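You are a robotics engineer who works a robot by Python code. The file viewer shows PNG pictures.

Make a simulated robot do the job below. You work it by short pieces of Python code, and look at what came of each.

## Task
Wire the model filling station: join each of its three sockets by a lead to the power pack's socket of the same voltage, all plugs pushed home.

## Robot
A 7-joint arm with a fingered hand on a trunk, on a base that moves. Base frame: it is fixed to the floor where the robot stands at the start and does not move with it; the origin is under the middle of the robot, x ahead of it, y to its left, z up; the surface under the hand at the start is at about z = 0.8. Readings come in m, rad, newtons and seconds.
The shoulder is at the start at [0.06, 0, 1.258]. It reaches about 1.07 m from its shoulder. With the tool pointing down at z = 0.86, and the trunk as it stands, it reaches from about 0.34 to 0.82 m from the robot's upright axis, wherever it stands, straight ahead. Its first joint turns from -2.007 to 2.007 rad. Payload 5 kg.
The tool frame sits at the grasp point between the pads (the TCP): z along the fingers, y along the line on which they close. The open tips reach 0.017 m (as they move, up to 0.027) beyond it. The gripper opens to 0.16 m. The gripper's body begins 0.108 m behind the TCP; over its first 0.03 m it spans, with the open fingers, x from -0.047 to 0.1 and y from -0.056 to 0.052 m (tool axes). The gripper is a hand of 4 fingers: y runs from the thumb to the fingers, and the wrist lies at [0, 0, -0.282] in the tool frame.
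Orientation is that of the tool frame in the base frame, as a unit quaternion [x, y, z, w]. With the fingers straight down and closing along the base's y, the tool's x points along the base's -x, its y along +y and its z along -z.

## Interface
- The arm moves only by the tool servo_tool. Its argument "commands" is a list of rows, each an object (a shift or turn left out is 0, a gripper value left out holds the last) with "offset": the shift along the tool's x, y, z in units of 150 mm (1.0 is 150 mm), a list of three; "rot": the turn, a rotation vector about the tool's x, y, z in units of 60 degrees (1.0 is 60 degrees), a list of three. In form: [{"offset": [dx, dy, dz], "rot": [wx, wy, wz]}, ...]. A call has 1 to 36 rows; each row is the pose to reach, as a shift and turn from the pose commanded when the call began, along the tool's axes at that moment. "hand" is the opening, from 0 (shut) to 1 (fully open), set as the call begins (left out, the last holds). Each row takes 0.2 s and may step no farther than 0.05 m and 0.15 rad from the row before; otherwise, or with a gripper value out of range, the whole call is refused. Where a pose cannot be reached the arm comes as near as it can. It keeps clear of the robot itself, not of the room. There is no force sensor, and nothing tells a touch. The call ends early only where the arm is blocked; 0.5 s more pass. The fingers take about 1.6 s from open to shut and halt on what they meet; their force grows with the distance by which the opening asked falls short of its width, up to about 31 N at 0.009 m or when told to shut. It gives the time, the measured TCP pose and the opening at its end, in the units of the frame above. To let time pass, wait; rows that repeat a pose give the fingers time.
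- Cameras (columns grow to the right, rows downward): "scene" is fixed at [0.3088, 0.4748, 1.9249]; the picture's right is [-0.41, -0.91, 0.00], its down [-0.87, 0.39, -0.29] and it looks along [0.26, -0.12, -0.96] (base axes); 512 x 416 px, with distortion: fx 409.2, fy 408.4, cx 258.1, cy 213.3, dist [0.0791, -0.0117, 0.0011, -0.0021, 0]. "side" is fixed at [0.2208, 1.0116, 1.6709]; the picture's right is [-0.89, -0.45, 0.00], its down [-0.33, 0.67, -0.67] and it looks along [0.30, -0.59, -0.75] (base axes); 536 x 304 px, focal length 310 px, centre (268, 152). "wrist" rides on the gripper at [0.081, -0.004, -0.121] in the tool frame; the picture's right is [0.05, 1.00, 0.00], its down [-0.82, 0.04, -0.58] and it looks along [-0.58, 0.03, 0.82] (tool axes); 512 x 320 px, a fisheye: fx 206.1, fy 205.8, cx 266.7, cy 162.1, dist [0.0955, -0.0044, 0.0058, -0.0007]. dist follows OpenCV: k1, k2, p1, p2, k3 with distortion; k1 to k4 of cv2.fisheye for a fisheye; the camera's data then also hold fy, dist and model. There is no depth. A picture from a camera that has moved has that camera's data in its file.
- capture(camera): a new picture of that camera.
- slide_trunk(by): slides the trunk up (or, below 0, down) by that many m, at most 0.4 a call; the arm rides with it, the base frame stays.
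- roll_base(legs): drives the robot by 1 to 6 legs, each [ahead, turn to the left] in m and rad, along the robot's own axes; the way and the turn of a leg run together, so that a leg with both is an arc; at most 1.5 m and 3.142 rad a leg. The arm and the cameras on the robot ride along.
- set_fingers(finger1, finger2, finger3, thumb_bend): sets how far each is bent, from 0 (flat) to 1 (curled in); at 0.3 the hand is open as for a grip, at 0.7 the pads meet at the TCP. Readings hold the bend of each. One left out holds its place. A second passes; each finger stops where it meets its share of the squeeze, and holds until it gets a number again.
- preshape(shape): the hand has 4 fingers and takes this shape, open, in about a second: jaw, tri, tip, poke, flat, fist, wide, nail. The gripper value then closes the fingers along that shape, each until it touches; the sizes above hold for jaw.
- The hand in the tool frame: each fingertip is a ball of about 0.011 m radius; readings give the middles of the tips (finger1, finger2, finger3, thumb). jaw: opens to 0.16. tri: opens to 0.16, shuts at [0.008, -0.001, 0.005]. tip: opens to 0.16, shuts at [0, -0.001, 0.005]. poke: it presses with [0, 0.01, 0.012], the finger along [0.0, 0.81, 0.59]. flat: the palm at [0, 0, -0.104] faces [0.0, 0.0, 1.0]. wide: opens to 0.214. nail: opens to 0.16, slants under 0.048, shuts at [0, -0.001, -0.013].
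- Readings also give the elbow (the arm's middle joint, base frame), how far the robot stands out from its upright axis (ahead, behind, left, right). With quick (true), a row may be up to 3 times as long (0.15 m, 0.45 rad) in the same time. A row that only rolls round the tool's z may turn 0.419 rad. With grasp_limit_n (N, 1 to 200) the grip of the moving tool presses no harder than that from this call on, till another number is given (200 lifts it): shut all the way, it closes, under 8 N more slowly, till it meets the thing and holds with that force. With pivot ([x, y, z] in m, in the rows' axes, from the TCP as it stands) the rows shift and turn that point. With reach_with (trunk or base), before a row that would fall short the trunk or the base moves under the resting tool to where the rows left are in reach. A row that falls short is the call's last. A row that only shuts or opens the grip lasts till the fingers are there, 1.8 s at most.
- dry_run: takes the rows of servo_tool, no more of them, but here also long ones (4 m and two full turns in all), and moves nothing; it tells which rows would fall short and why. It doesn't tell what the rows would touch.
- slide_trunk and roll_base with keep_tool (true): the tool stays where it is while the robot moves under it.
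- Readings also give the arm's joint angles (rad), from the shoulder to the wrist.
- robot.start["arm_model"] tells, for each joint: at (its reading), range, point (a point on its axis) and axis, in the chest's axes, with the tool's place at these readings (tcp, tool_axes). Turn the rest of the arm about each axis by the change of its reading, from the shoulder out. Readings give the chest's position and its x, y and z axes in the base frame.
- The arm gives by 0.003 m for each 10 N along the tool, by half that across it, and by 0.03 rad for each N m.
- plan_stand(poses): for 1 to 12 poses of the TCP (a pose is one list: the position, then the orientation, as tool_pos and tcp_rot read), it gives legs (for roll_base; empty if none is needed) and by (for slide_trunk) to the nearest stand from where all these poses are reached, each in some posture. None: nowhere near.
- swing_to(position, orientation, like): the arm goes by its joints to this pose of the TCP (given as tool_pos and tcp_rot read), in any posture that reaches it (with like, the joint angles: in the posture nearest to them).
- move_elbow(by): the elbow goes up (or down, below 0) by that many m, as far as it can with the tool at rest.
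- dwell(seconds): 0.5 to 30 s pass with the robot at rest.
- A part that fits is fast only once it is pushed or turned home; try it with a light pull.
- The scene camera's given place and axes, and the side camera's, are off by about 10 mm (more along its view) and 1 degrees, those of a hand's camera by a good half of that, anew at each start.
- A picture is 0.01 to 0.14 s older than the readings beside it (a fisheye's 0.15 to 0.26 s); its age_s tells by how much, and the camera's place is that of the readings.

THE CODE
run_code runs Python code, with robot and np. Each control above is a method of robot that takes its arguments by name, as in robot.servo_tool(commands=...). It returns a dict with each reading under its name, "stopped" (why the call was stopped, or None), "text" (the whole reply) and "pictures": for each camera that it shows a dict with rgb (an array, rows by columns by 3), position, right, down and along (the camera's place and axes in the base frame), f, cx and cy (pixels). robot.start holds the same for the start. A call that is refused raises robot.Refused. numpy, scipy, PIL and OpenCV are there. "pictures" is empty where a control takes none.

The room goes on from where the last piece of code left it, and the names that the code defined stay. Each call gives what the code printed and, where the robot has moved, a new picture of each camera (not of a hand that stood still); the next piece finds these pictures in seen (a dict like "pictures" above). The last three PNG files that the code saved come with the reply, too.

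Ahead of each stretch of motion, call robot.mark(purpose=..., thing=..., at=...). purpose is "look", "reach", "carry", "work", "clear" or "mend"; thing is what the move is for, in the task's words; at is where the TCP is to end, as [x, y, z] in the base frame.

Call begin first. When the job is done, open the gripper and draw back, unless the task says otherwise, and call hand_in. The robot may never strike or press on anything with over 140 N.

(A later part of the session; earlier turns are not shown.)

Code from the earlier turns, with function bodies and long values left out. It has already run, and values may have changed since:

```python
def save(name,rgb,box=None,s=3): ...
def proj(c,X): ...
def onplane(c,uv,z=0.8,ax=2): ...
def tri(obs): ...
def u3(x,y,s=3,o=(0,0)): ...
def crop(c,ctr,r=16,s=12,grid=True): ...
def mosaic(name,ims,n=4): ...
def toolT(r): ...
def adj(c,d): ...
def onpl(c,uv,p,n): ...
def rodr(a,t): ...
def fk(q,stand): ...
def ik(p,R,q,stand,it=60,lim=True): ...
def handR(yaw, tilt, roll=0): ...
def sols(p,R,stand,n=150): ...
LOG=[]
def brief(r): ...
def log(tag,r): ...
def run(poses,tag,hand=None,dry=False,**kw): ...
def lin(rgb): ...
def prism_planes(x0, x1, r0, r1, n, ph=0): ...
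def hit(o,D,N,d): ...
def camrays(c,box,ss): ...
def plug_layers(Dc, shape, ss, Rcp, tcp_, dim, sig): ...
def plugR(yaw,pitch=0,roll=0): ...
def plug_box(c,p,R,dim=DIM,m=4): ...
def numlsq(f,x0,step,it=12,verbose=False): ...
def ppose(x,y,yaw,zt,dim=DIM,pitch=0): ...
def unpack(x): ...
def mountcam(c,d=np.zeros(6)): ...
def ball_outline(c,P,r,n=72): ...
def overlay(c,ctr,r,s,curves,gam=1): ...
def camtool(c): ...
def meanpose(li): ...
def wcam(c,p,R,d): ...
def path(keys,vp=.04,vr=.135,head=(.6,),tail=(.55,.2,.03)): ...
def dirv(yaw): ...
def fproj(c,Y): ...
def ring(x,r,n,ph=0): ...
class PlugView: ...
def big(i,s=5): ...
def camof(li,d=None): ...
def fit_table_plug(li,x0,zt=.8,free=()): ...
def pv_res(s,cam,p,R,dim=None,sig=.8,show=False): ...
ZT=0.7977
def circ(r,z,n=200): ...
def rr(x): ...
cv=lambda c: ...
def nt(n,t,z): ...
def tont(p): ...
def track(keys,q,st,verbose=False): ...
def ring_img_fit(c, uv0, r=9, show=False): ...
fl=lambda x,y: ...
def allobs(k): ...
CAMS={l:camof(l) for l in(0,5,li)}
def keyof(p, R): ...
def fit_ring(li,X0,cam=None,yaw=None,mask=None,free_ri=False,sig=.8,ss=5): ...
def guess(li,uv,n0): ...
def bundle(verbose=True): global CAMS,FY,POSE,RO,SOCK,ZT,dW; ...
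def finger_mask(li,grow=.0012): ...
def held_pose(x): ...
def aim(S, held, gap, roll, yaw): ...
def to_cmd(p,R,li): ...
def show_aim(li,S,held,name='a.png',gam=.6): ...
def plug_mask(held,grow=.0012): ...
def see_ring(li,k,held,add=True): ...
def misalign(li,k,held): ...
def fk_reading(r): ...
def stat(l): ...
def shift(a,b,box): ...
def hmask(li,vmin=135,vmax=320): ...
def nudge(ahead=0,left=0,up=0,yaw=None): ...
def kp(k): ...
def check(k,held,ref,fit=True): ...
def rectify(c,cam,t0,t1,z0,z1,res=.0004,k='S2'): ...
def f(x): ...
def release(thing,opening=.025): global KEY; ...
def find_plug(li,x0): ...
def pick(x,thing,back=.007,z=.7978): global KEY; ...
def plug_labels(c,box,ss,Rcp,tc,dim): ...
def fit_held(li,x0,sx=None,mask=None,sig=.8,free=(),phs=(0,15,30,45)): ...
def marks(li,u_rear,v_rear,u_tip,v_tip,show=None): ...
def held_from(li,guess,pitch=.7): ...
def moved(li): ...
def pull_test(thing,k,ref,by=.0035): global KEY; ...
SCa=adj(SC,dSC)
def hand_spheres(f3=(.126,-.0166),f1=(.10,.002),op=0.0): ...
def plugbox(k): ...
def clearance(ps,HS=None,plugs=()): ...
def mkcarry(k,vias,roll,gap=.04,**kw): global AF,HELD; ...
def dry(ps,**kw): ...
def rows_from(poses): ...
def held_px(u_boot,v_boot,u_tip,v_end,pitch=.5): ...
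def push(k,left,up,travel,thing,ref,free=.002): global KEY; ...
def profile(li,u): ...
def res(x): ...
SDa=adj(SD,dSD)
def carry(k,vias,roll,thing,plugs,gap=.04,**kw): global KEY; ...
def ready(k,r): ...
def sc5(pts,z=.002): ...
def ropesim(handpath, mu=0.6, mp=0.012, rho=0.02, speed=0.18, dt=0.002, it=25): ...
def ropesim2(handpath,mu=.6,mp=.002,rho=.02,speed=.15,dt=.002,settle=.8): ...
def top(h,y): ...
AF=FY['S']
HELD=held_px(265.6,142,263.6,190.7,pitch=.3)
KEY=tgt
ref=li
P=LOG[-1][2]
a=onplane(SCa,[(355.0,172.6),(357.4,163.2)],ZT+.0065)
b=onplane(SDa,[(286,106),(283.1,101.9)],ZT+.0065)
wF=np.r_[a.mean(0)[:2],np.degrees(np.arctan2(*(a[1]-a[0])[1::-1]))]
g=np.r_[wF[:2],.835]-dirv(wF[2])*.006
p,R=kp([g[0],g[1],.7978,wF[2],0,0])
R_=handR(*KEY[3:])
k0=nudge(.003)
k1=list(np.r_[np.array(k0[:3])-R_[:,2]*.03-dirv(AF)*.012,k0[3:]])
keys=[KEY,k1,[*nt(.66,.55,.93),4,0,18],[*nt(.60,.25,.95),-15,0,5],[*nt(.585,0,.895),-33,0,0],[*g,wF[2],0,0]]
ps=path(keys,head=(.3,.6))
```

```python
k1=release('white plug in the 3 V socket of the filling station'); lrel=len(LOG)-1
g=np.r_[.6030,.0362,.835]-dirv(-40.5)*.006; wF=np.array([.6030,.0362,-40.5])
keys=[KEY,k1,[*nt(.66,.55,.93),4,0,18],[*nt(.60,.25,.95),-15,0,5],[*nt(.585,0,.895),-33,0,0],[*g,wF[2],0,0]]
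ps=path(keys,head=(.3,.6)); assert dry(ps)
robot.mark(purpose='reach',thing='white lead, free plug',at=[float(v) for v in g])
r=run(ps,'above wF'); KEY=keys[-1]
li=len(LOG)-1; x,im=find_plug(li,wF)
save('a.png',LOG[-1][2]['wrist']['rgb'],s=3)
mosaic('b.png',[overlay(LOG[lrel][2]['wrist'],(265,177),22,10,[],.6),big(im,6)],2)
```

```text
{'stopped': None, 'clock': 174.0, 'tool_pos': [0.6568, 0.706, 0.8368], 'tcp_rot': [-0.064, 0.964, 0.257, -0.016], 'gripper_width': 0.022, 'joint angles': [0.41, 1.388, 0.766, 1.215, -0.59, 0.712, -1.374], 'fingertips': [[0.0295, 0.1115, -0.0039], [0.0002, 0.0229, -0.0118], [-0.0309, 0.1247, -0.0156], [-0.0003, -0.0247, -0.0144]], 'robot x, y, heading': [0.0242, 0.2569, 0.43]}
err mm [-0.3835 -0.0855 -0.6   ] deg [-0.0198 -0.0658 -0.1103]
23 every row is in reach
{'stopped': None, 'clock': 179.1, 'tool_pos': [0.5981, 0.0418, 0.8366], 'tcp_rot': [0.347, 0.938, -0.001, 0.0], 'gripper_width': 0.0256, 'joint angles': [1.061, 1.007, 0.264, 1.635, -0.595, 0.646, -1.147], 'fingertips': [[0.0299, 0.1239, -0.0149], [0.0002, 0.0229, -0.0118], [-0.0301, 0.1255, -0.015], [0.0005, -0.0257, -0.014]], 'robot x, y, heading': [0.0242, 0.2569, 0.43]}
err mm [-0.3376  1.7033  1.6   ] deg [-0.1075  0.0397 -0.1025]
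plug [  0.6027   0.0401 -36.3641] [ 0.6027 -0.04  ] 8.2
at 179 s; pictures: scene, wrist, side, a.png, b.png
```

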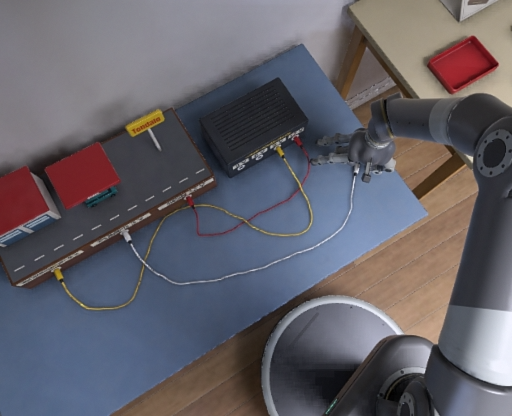

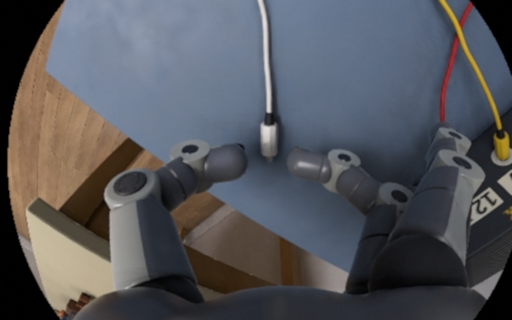

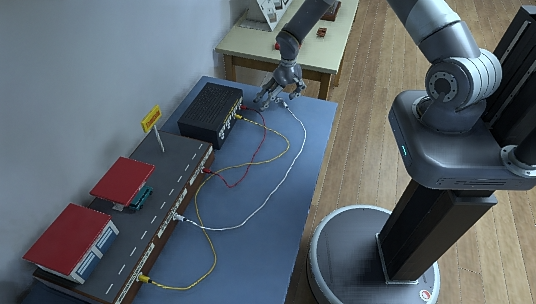

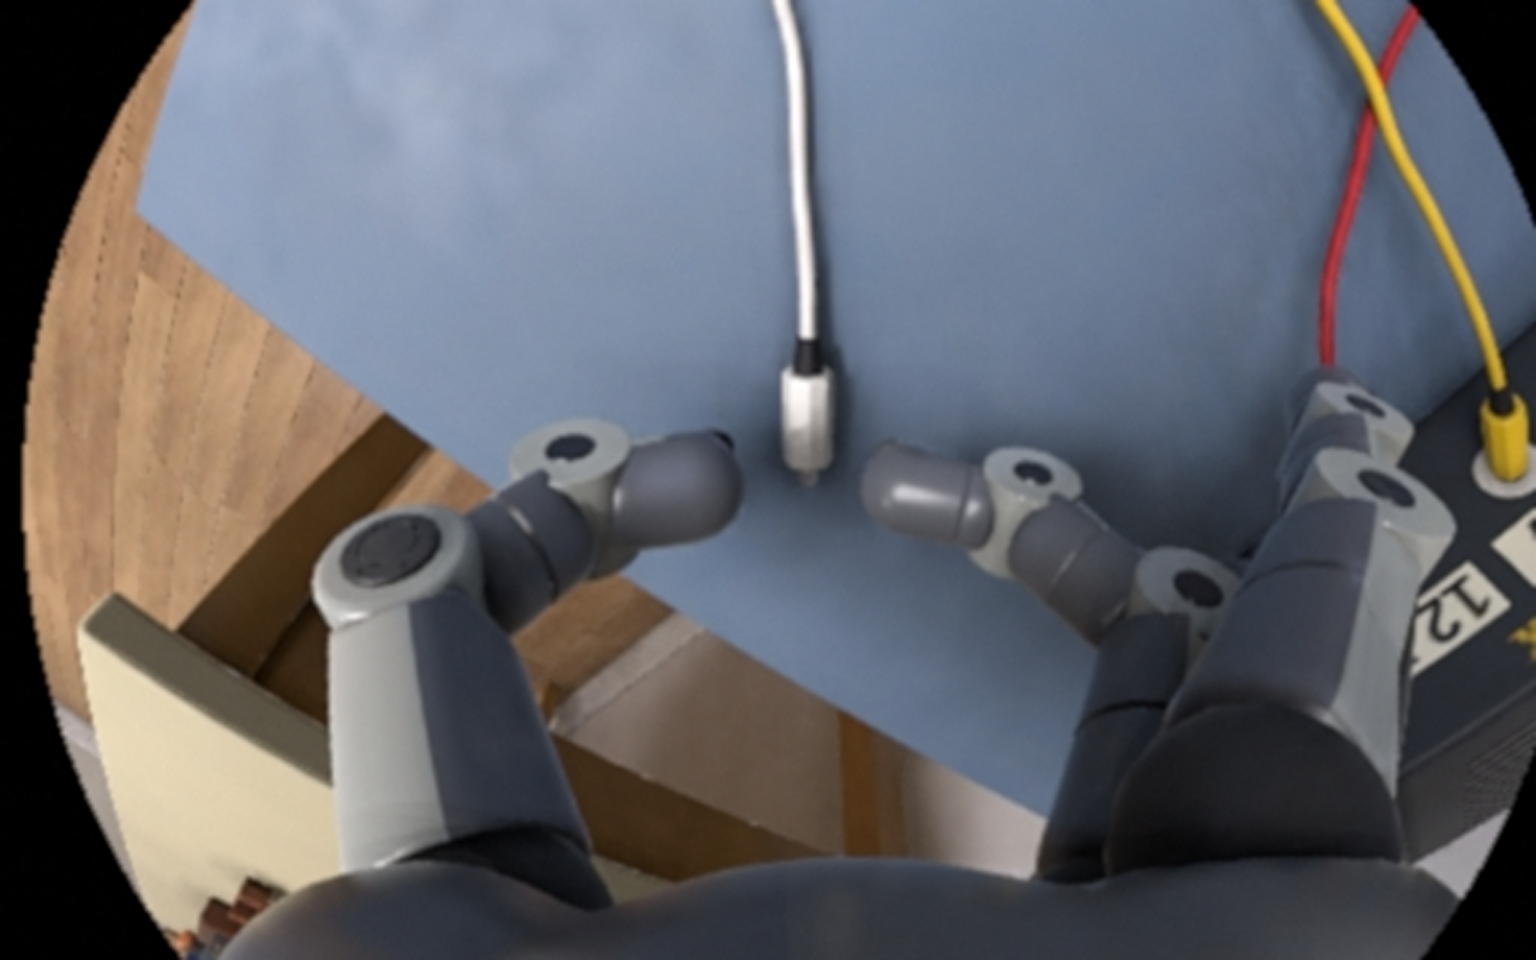

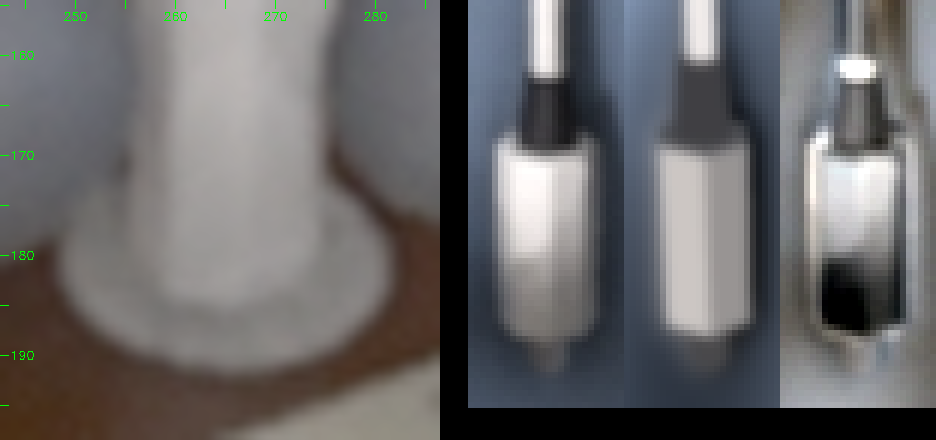

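```python
x[2]=-37.5
pick(x,'white lead, free plug',back=.006)
save('a.png',LOG[-1][2]['wrist']['rgb'],s=3)
vias=[[*nt(.60,.02,.885),-26,0,6],[*nt(.635,.16,.895),-4,0,22]]
ps,tgt=mkcarry('P1',vias,32); clearance(ps[4:],hand_spheres(f3=(.096,.0045)),['P3','P4','S1']); dry(ps)
p,R=aim(SOCK['P1'],HELD,0,32,AF); clearance([(p,R)],hand_spheres(),['P3','P4','S1'])
```

```text
{'stopped': None, 'clock': 180.6, 'tool_pos': [0.5964, 0.0438, 0.7992], 'tcp_rot': [0.322, 0.947, 0.0, 0.002], 'gripper_width': 0.0257, 'joint angles': [1.047, 1.084, 0.251, 1.604, -0.613, 0.593, -1.159], 'fingertips': [[0.0299, 0.1239, -0.0149], [0.0002, 0.0229, -0.0118], [-0.0301, 0.1255, -0.015], [0.0005, -0.0257, -0.014]], 'robot x, y, heading': [0.0242, 0.2569, 0.43]}
err mm [-1.3808  0.6916  1.4   ] deg [-0.0737 -0.217  -0.0582]
{'stopped': None, 'clock': 181.9, 'tool_pos': [0.5959, 0.0438, 0.7989], 'tcp_rot': [0.322, 0.947, 0.0, 0.0], 'gripper_width': 0.0099, 'joint angles': [1.047, 1.084, 0.25, 1.606, -0.613, 0.593, -1.159], 'fingertips': [[0.0304, 0.1237, -0.0131], [0.0005, 0.0139, -0.0123], [-0.0306, 0.1204, -0.0123], [0.0, -0.0203, -0.0145]], 'robot x, y, heading': [0.0242, 0.2569, 0.43]}
err mm [-1.8808  0.6916  1.1   ] deg [ 0.      0.     -0.0582]
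{'pack': (np.float64(21.3), 12), 'station': (np.float64(16.7), 12), 'buildings': (np.float64(177.5), 12), 'sign': (np.float64(146.4), 12), 'table': (np.float64(18.7), 0), 'P3': (np.float64(23.1), 12), 'P4': (np.float64(46.1), 1), 'S1': (np.float64(73.6), 12)}
17 every row is in reach
{'pack': (np.float64(5.5), 0), 'station': (np.float64(21.3), 0), 'buildings': (np.float64(147.6), 0), 'sign': (np.float64(104.7), 0), 'table': (np.float64(19.9), 0), 'P3': (np.float64(17.6), 0), 'P4': (np.float64(77.1), 0), 'S1': (np.float64(73.2), 0)}
at 182 s; pictures: scene, wrist, side, a.png
```

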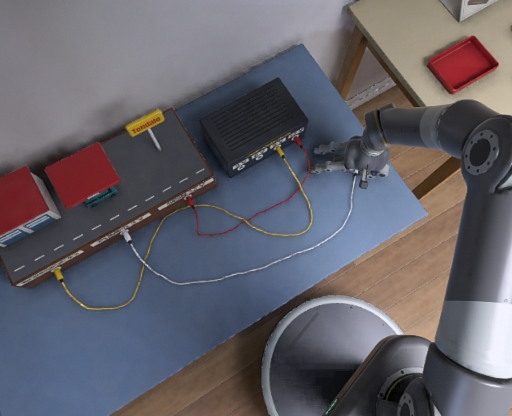

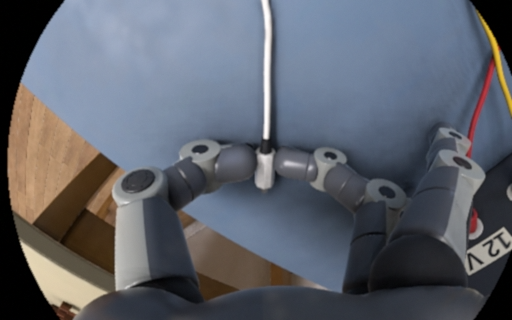

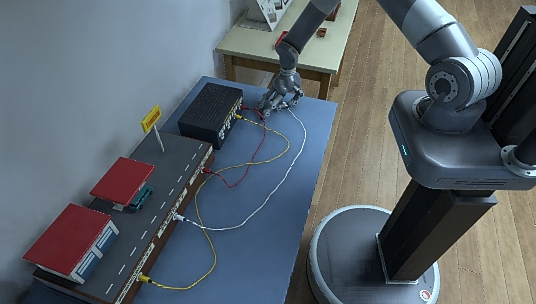

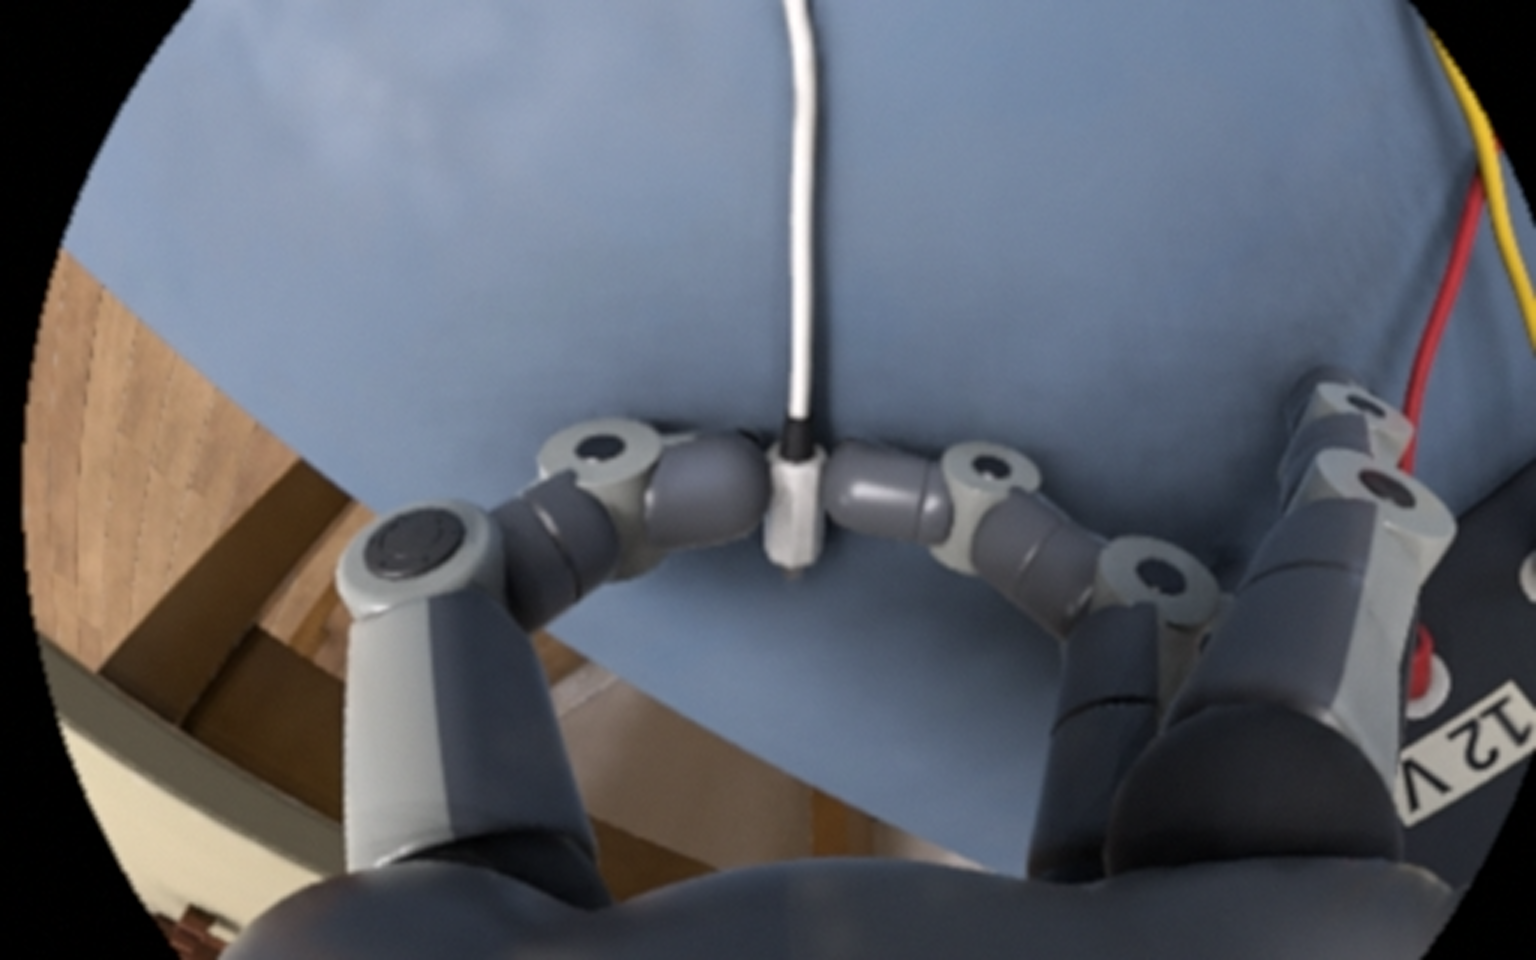

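```python
vias=[[*nt(.60,.03,.888),-24,0,7],[*nt(.645,.20,.893),0,0,25]]
carry('P1',vias,32,'white plug to the 3 V socket of the power pack',['P3','P4','S1'])
```

```text
{'pack': (np.float64(21.3), 12), 'station': (np.float64(16.7), 12), 'buildings': (np.float64(177.5), 12), 'sign': (np.float64(146.4), 12), 'table': (np.float64(19.0), 0), 'P3': (np.float64(23.1), 12), 'P4': (np.float64(45.9), 1), 'S1': (np.float64(73.6), 12)}
17 every row is in reach
{'stopped': None, 'clock': 185.6, 'tool_pos': [0.6654, 0.3441, 0.8364], 'tcp_rot': [-0.06, 0.96, 0.275, -0.012], 'gripper_width': 0.0054, 'joint angles': [1.086, 1.333, 0.785, 1.449, -0.607, 0.895, -1.943], 'fingertips': [[0.0302, 0.0955, 0.0041], [-0.0007, 0.011, -0.0136], [-0.0306, 0.0947, 0.0056], [0.0004, -0.0171, -0.015]], 'robot x, y, heading': [0.0242, 0.2569, 0.43]}
err mm [-0.4688  0.8138 -0.751 ] deg [-0.0695  0.0149 -0.3612]
{'stopped': None, 'clock': 186.1, 'tool_pos': [0.6653, 0.3427, 0.8371], 'tcp_rot': [-0.064, 0.959, 0.275, -0.012], 'gripper_width': 0.0054, 'joint angles': [1.086, 1.333, 0.785, 1.445, -0.611, 0.901, -1.951], 'fingertips': [[0.0302, 0.0955, 0.0041], [-0.0007, 0.011, -0.0136], [-0.0306, 0.0947, 0.0056], [0.0004, -0.0171, -0.015]], 'robot x, y, heading': [0.0242, 0.2569, 0.43]}
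err mm [-0.5688 -0.5862 -0.051 ] deg [-0.0322 -0.1099  0.0855]
{'stopped': None, 'clock': 186.9, 'tool_pos': [0.6652, 0.3429, 0.837], 'tcp_rot': [-0.064, 0.959, 0.275, -0.012], 'gripper_width': 0.1018, 'joint angles': [1.086, 1.333, 0.785, 1.445, -0.611, 0.902, -1.951], 'fingertips': [[0.0293, 0.0934, 0.0039], [-0.0007, 0.011, -0.0136], [-0.0298, 0.1249, -0.0148], [0.0004, -0.0171, -0.015]], 'robot x, y, heading': [0.0242, 0.2569, 0.43]}
[0.27, 0.74, 0.01, 0.87]
at 187 s; pictures: scene, wrist, side, b.png, a.png
```

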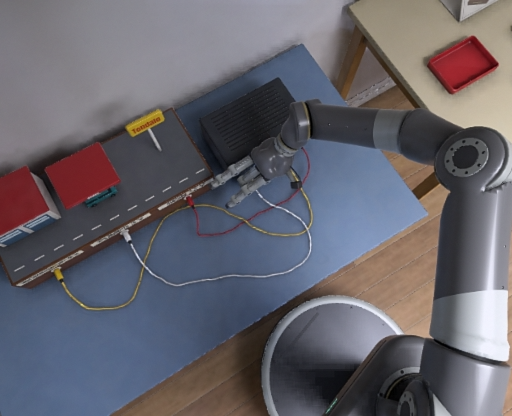

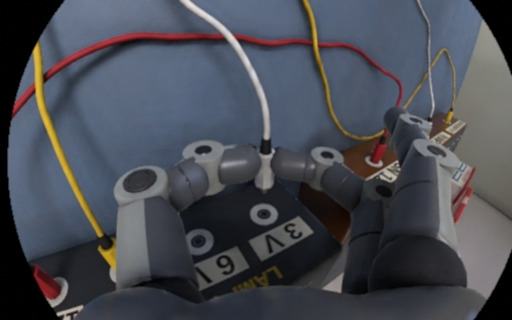

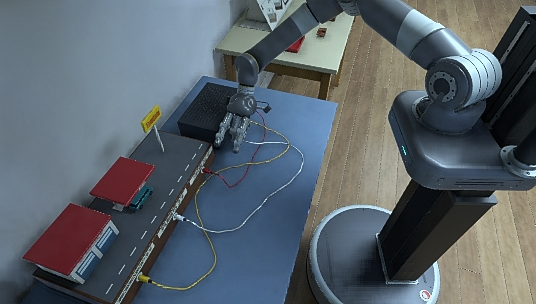

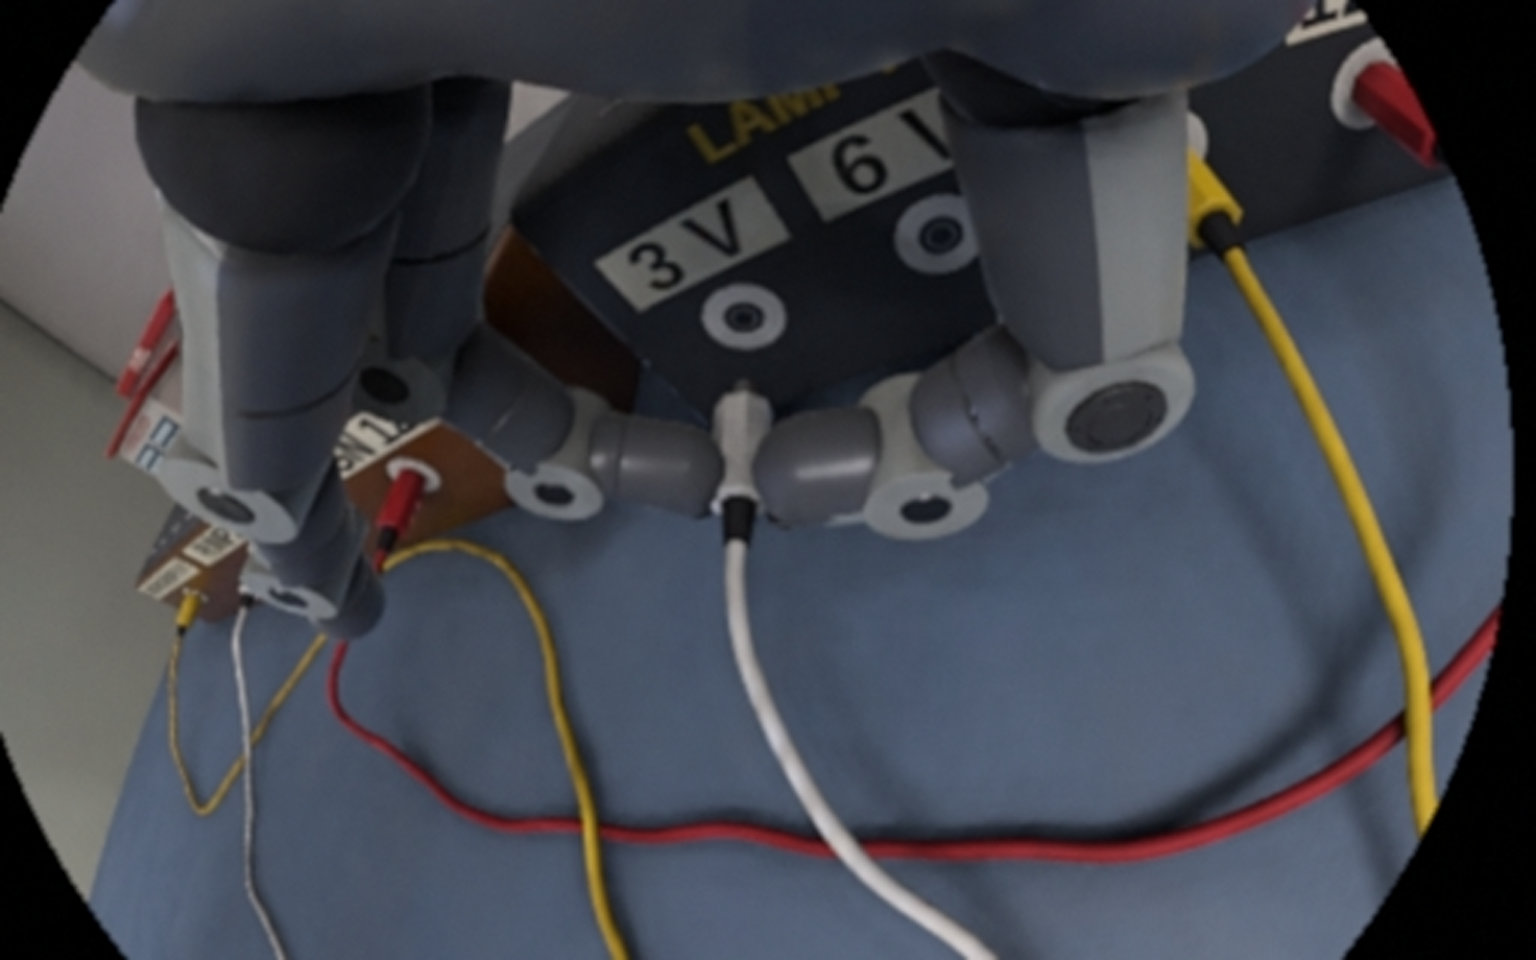

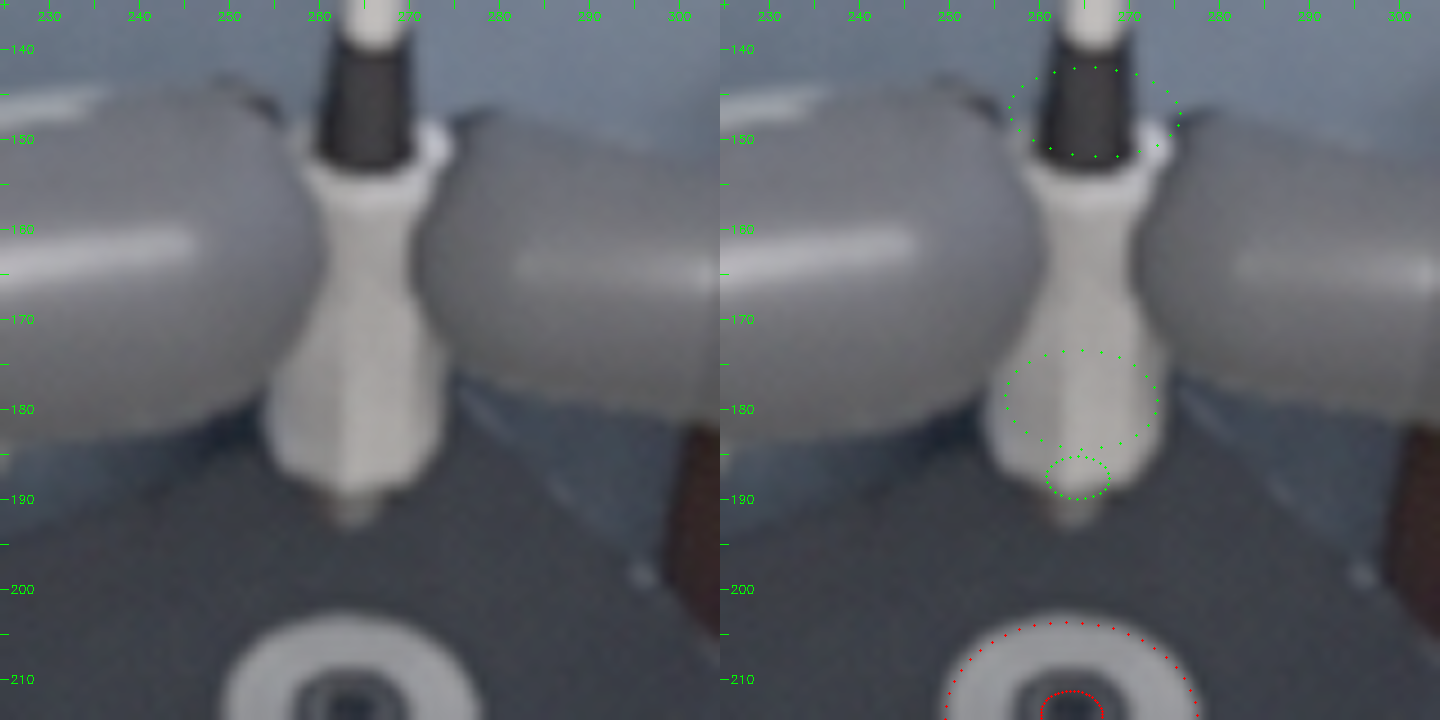

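```python
li=len(LOG)-1
HELD=held_px(265.3,145,263.7,193.5,pitch=.3)
see_ring(li,'P1',HELD); bundle(False); print(SOCK['P1'],FY); misalign(li,'P1',HELD)
H2=HELD.copy(); H2[4]=.7
tgt=to_cmd(*aim(SOCK['P1'],H2,.013,32,AF),li); print(tgt)
fin=to_cmd(*aim(SOCK['P1'],H2,0,32,AF),li)
clearance([kp(fin)],hand_spheres(),['S1','P3'])
ps=path([KEY,tgt],vp=.012,head=(),tail=(.5,.15,.02))
robot.mark(purpose='carry',thing='white plug to the 3 V socket of the power pack',at=[float(v) for v in tgt[:3]])
run(ps,'at P1'); KEY=tgt; ref=li; check('P1',HELD,ref)
```

```text
held [-0.0251 -0.0014 -0.0033 -0.4175  0.3   ]
P1 [263.4599 213.5232] [0.7664 0.2497 0.8382] 0.012339636587370717 [0.7657 0.2494 0.8387] 2.2
[0.7266 0.3487 0.8386] {'S': np.float64(7.627337028233511), 'P': np.float64(7.744892782349574)}
front face rel. socket (ahead,left,up) mm [-36.5933  -0.9954   0.0806] pin tip [-27.5938  -0.9609   0.1704] axis deg [0.2198 0.5718]
[np.float64(0.6891008422767115), np.float64(0.34765770577637345), np.float64(0.8371735789458755), np.float64(7.119999884945122), np.float64(0.42529011464499056), np.float64(32.02731589698841)]
{'pack': (np.float64(8.8), 0), 'station': (np.float64(22.3), 0), 'buildings': (np.float64(147.5), 0), 'sign': (np.float64(106.8), 0), 'table': (np.float64(20.9), 0), 'S1': (np.float64(72.8), 0), 'P3': (np.float64(18.9), 0)}
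{'stopped': None, 'clock': 188.1, 'tool_pos': [0.6894, 0.3456, 0.8365], 'tcp_rot': [-0.06, 0.96, 0.275, -0.012], 'gripper_width': 0.1018, 'joint angles': [1.044, 1.361, 0.785, 1.353, -0.611, 0.951, -1.967], 'fingertips': [[0.0293, 0.0934, 0.0039], [-0.0007, 0.011, -0.0136], [-0.0298, 0.126, -0.0158], [0.0004, -0.0171, -0.015]], 'robot x, y, heading': [0.0242, 0.2569, 0.43]}
err mm [ 0.2992 -2.0577 -0.6736] deg [-0.0672 -0.2193  0.0943]
P1 [264.9617 196.4805] [0.7663 0.2484 0.8403] 0.01219319952608952 [0.7671 0.2489 0.8396] 2.1
front face rel. socket (ahead,left,up) mm [-14.1318  -0.7922  -1.0299] pin tip [-5.1322 -0.8197 -0.9496] axis deg [-0.1748  0.5116]
rear [ 0.09 -0.12]
thumb [ 0.05 -0.05]
finger [0.05 0.08]
81 188.1 tcp [0.6894, 0.3456, 0.8365] fk [0.689  0.3465 0.8358] cmd [0.6891 0.3477 0.8372] chest [0.0233, 0.2579, 1.256] [0.0002, 0.0, 1.0] [1.044, 1.361, 0.785, 1.353, -0.611, 0.951, -1.967]
at 188 s; pictures: scene, wrist, side, a.png
```

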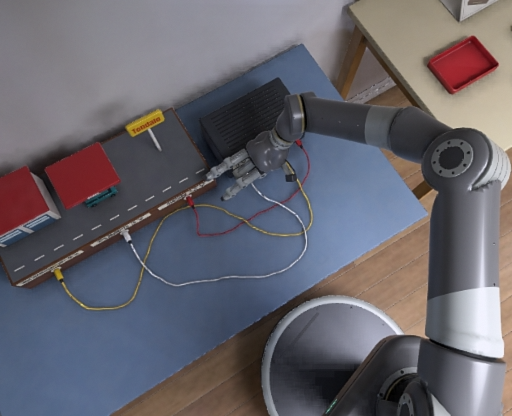

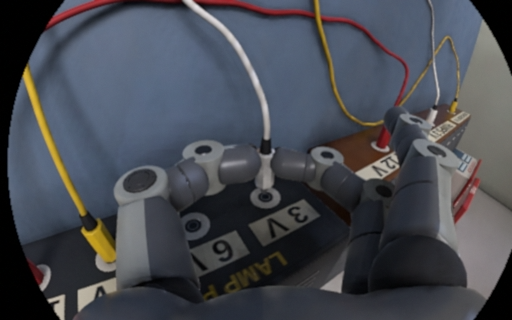

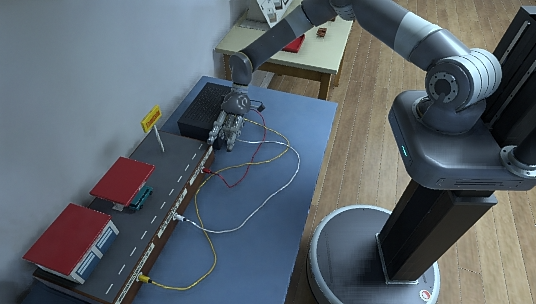

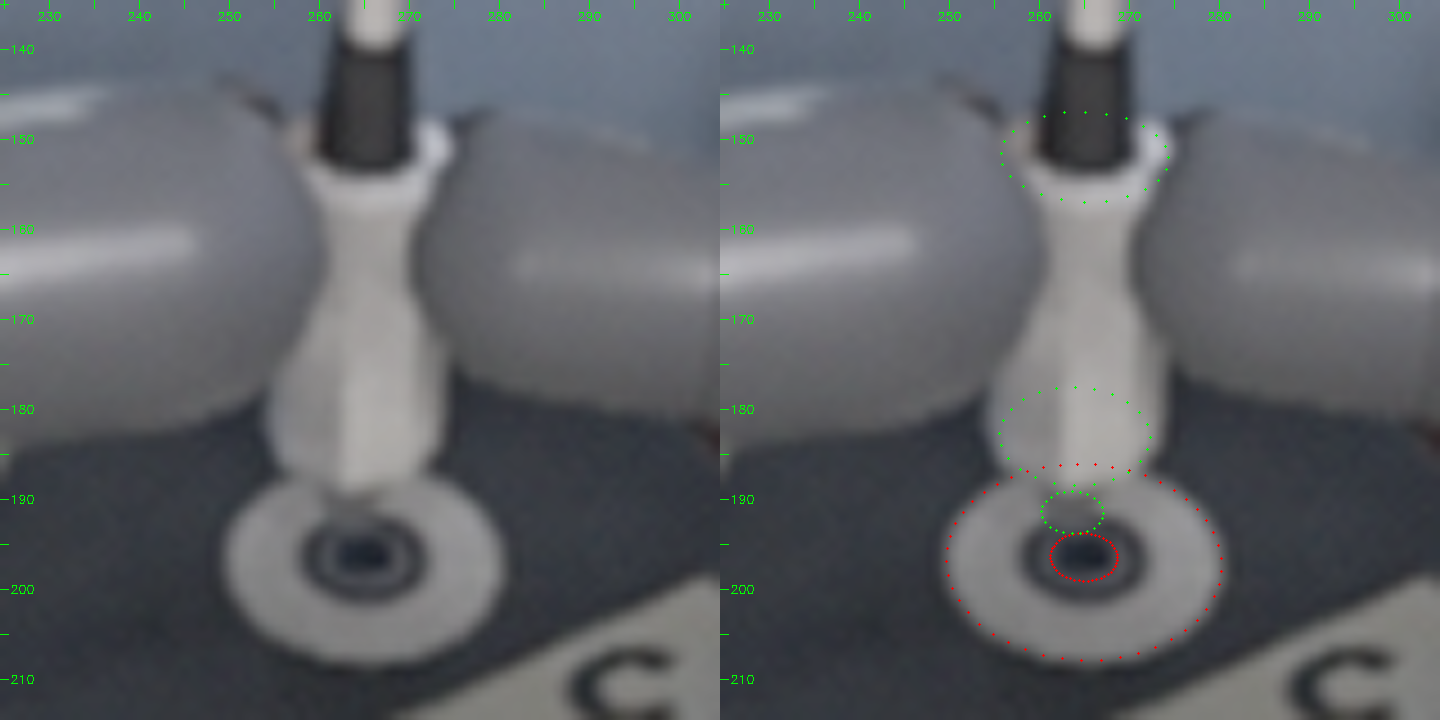

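```python
push('P1',.0008,.0009,.0224,'push the white plug home in the 3 V socket of the power pack',ref,free=.003)
profile(len(LOG)-1,265)
```

```text
{'stopped': None, 'clock': 190.8, 'tool_pos': [0.7034, 0.35, 0.8367], 'tcp_rot': [-0.058, 0.96, 0.275, -0.015], 'gripper_width': 0.1016, 'joint angles': [1.005, 1.386, 0.785, 1.271, -0.613, 1.005, -1.988], 'fingertips': [[0.0293, 0.0934, 0.0039], [0.0004, 0.0108, -0.0119], [-0.0298, 0.126, -0.0158], [0.0002, -0.0157, -0.0152]], 'robot x, y, heading': [0.0242, 0.2569, 0.43]}
err mm [-7.7903 -1.4599 -1.3736] deg [-0.0905  0.1735 -0.0308]
rear [ 0.07 -1.85]
thumb [0.6  0.07]
finger [-0.26  0.04]
82 190.8 tcp [0.7034, 0.35, 0.8367] fk [0.7036 0.3519 0.8375] cmd [0.7112 0.3515 0.8381] chest [0.0211, 0.2577, 1.2568] [-0.0009, -0.0003, 1.0] [1.005, 1.386, 0.785, 1.271, -0.613, 1.005, -1.988]
pack [-0.35  0.09] pack back [-0.37  0.51] station [ 0.01 -0.06] [-0.06  0.01]
82 Y  [112 117 120 122 123 122 117 110  93  78  77  81  85  82  52  24  19  19  19  18]
82 Cb [-1 -2 -2 -2 -1 -1 -1 -1 -1 -1 -1 -1 -1 -1  0  0  1  1  1  1]
82 Cr [ 2  2  2  1  2  2  2  1  1  1  1  2  1  1  1  0  0 -1  0  0]
at 191 s; pictures: scene, wrist, side, a.png
```

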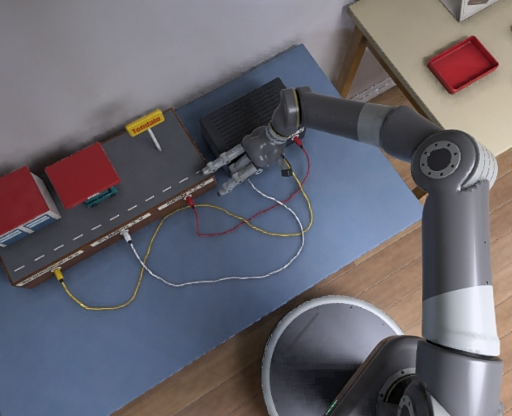

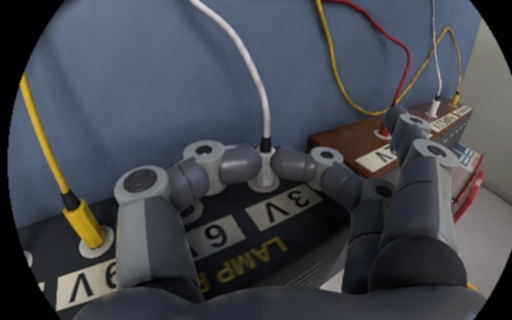

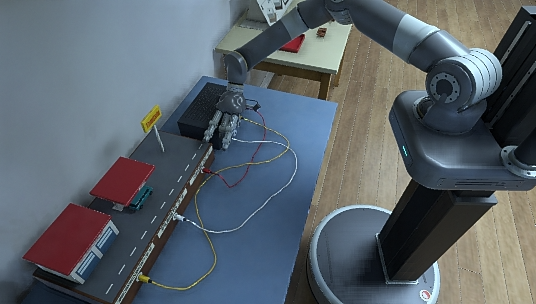

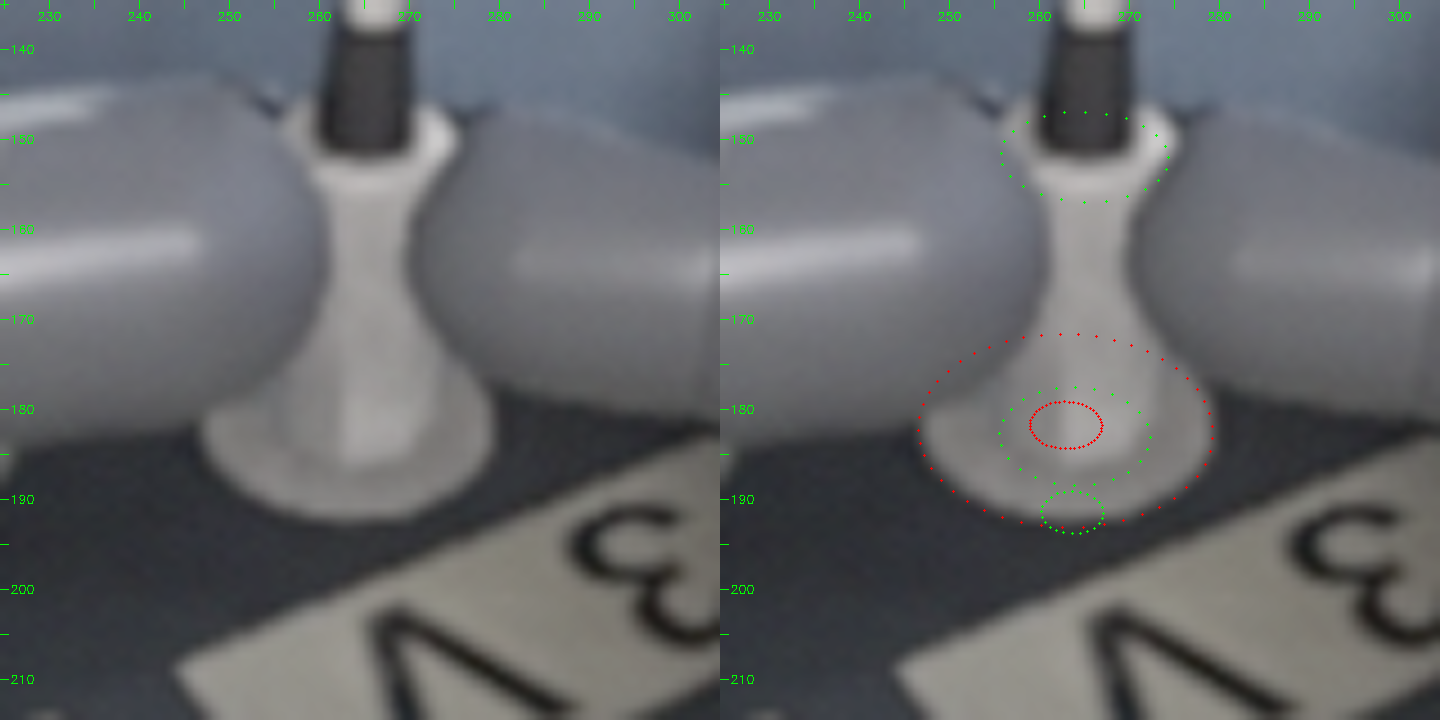

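```python
pull_test('white plug in the 3 V socket of the power pack','P1',ref,by=.0035); profile(len(LOG)-1,265)
P=LOG[-1][2]
mosaic('b.png',[overlay(P['wrist'],(88,228),40,10,[],.7),overlay(LOG[81][2]['wrist'],(98,240),40,10,[],.7)],2)
```

```text
{'stopped': None, 'clock': 192.3, 'tool_pos': [0.7025, 0.3504, 0.8381], 'tcp_rot': [-0.061, 0.96, 0.275, -0.012], 'gripper_width': 0.1016, 'joint angles': [1.016, 1.375, 0.785, 1.292, -0.611, 0.99, -1.984], 'fingertips': [[0.0293, 0.0934, 0.0039], [0.0004, 0.0108, -0.0119], [-0.0298, 0.126, -0.0158], [0.0, -0.0174, -0.0138]], 'robot x, y, heading': [0.0244, 0.257, 0.43]}
err mm [2.8311 0.5022 0.0264] deg [-0.0657 -0.2508  0.2042]
rear [-0.03 -0.79]
thumb [0.79 0.  ]
finger [-0.33 -0.04]
83 192.3 tcp [0.7025, 0.3504, 0.8381] fk [0.702  0.3494 0.8385] cmd [0.6997 0.3499 0.8381] chest [0.0224, 0.2582, 1.2569] [0.0009, 0.0001, 1.0] [1.016, 1.375, 0.785, 1.292, -0.611, 0.99, -1.984]
letters [-0.13  0.25]
83 Y  [119 122 125 126 126 125 122 116 102  89  84  86  88  84  64  37  21  19  19  20]
83 Cb [-2 -2 -2 -1 -1 -2 -2 -1 -1 -1 -1 -2 -2 -1 -1  0  1  1  1  1]
83 Cr [ 2  2  2  2  2  2  2  2  1  1  1  1  1  1  1  0  0 -1 -1 -1]
at 192 s; pictures: scene, wrist, side, a.png, b.png
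```

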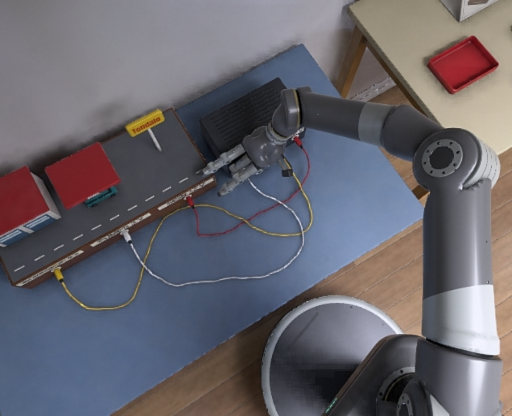

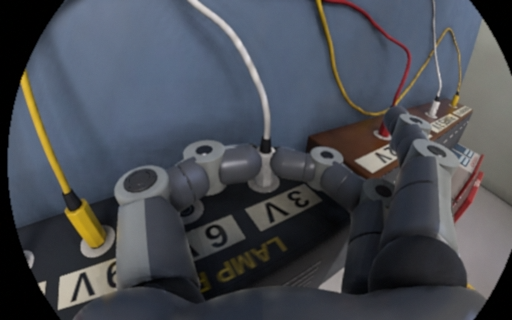

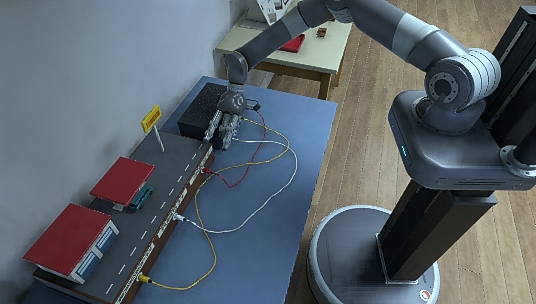

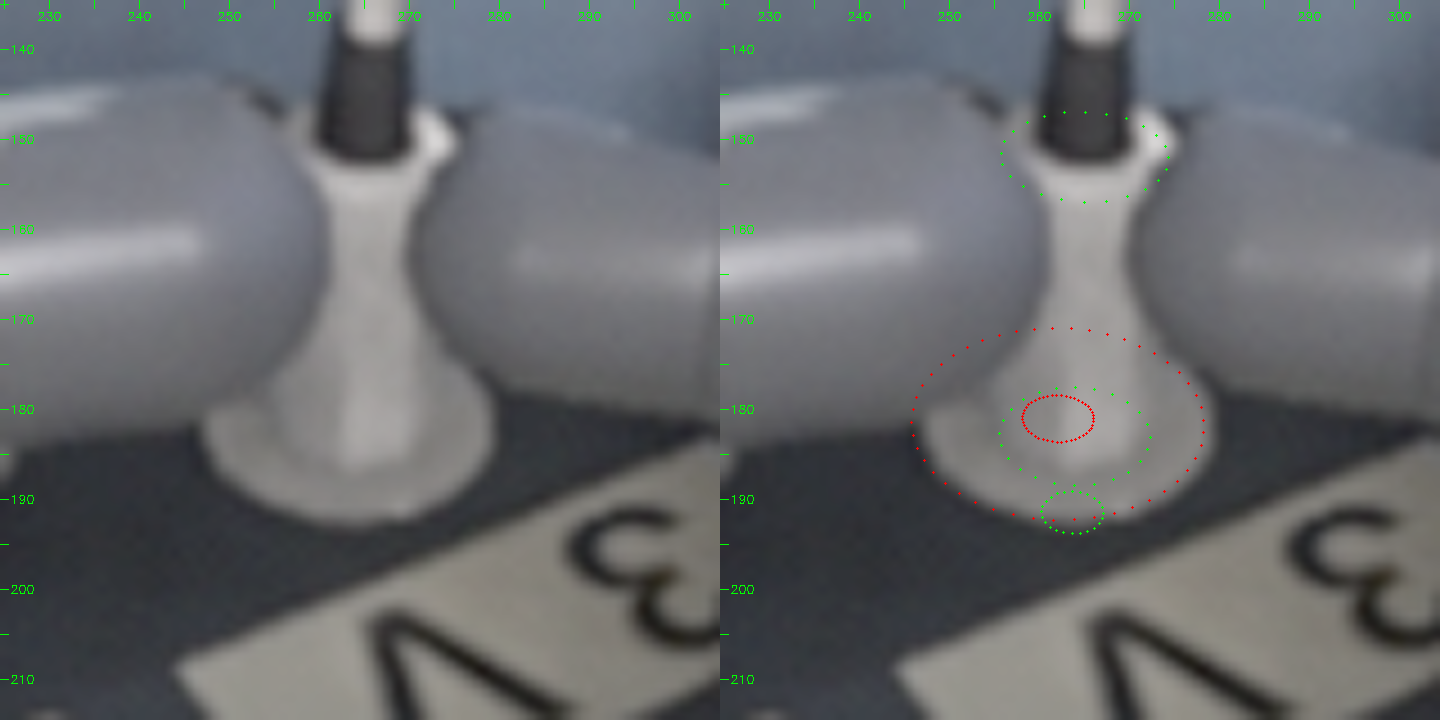

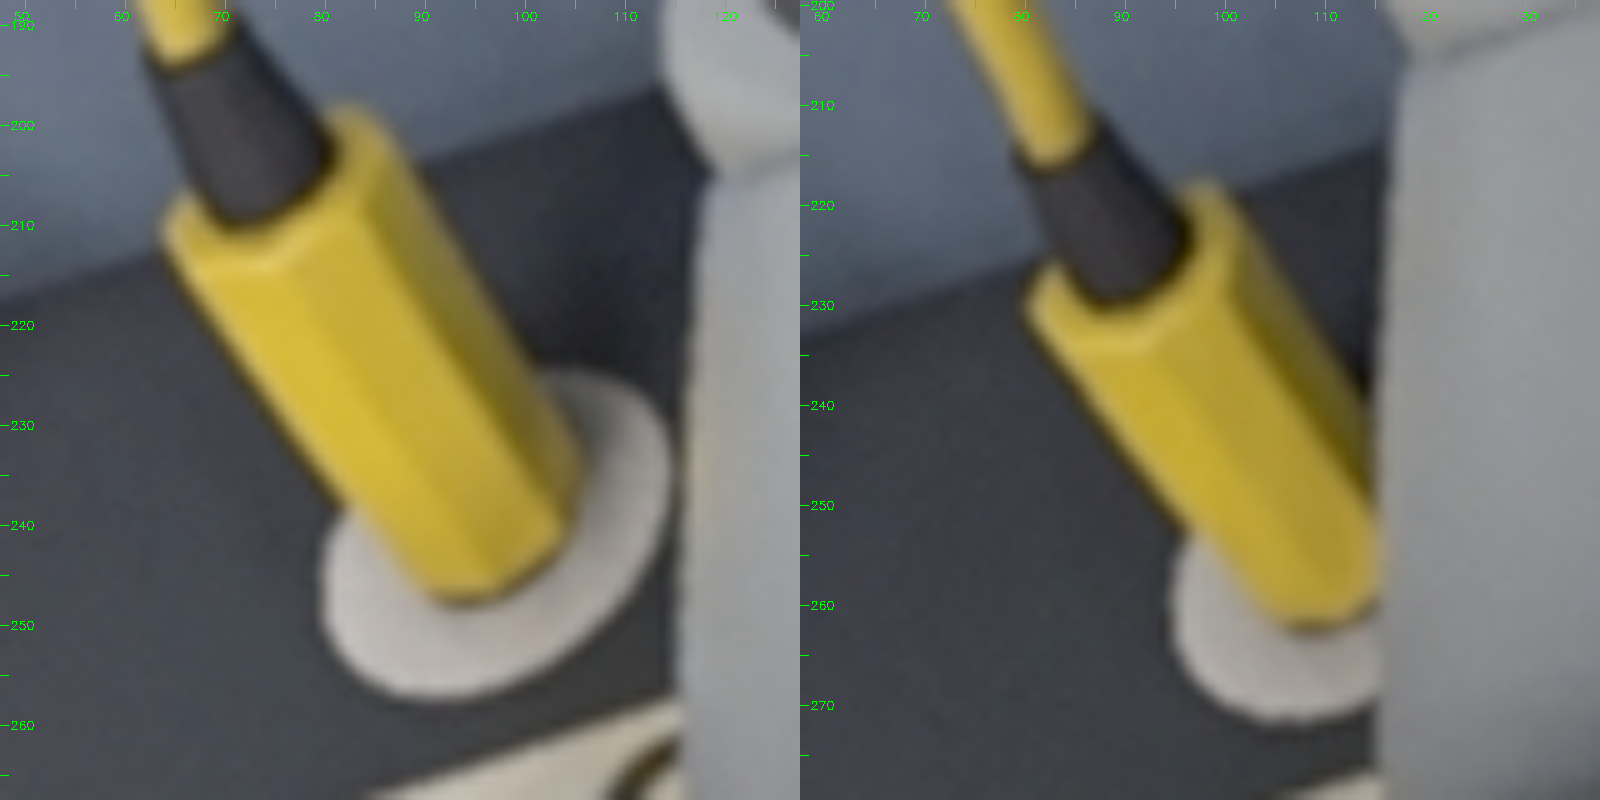

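```python
for l in range(68,len(LOG)): print(l,LOG[l][0],end=' | ')
def near(l,k,r=26,s=10):
    cam=CAMS.get(l) or camof(l); uv=proj(cam,SOCK[k]-dirv(7.7)*.01)[0]; v=SOCK[k]-cam['position']
    print(l,k,uv.round(1),'dist',round(np.linalg.norm(v),3),'off-axis',round(np.degrees(np.arccos(v@dirv(7.7)/np.linalg.norm(v)))))
    c=dict(LOG[l][2]['wrist']); uv=np.clip(uv,[r,r],[511-r,319-r]); return overlay(c,uv,r,s,[],.7)
ims=[near(80,'P4'),near(81,'P4'),near(83,'P3'),near(75,'P3'),near(77,'P4'),near(70,'S1'),near(70,'S3'),near(80,'S1'),near(62,'P3')]
mosaic('a.png',ims,3)
```

```text
68 white up b | 69 before S2 | 70 before S2 f3 | 71 at S2 | 72 in S2 | 73 pull S2 | 74 let go | 75 above wF | 76 down white lead, free plug | 77 shut white lead, free plug | 78 before P1 | 79 firm | 80 before P1 f3 | 81 at P1 | 82 in P1 | 83 pull P1 | 80 P4 [ 47.7 285.5] dist 0.206 off-axis 47
81 P4 [ 27.7 272. ] dist 0.191 off-axis 52
83 P3 [ 90.1 229.8] dist 0.154 off-axis 48
75 P3 [502.8 148. ] dist 0.277 off-axis 36
77 P4 [472.5 220.8] dist 0.247 off-axis 23
70 S1 [ 37.5 282. ] dist 0.215 off-axis 49
70 S3 [388.1 151.2] dist 0.306 off-axis 63
80 S1 [375.9 154.5] dist 0.291 off-axis 61
62 P3 [324.2 148.5] dist 0.188 off-axis 58
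at 192 s; pictures: a.png
```

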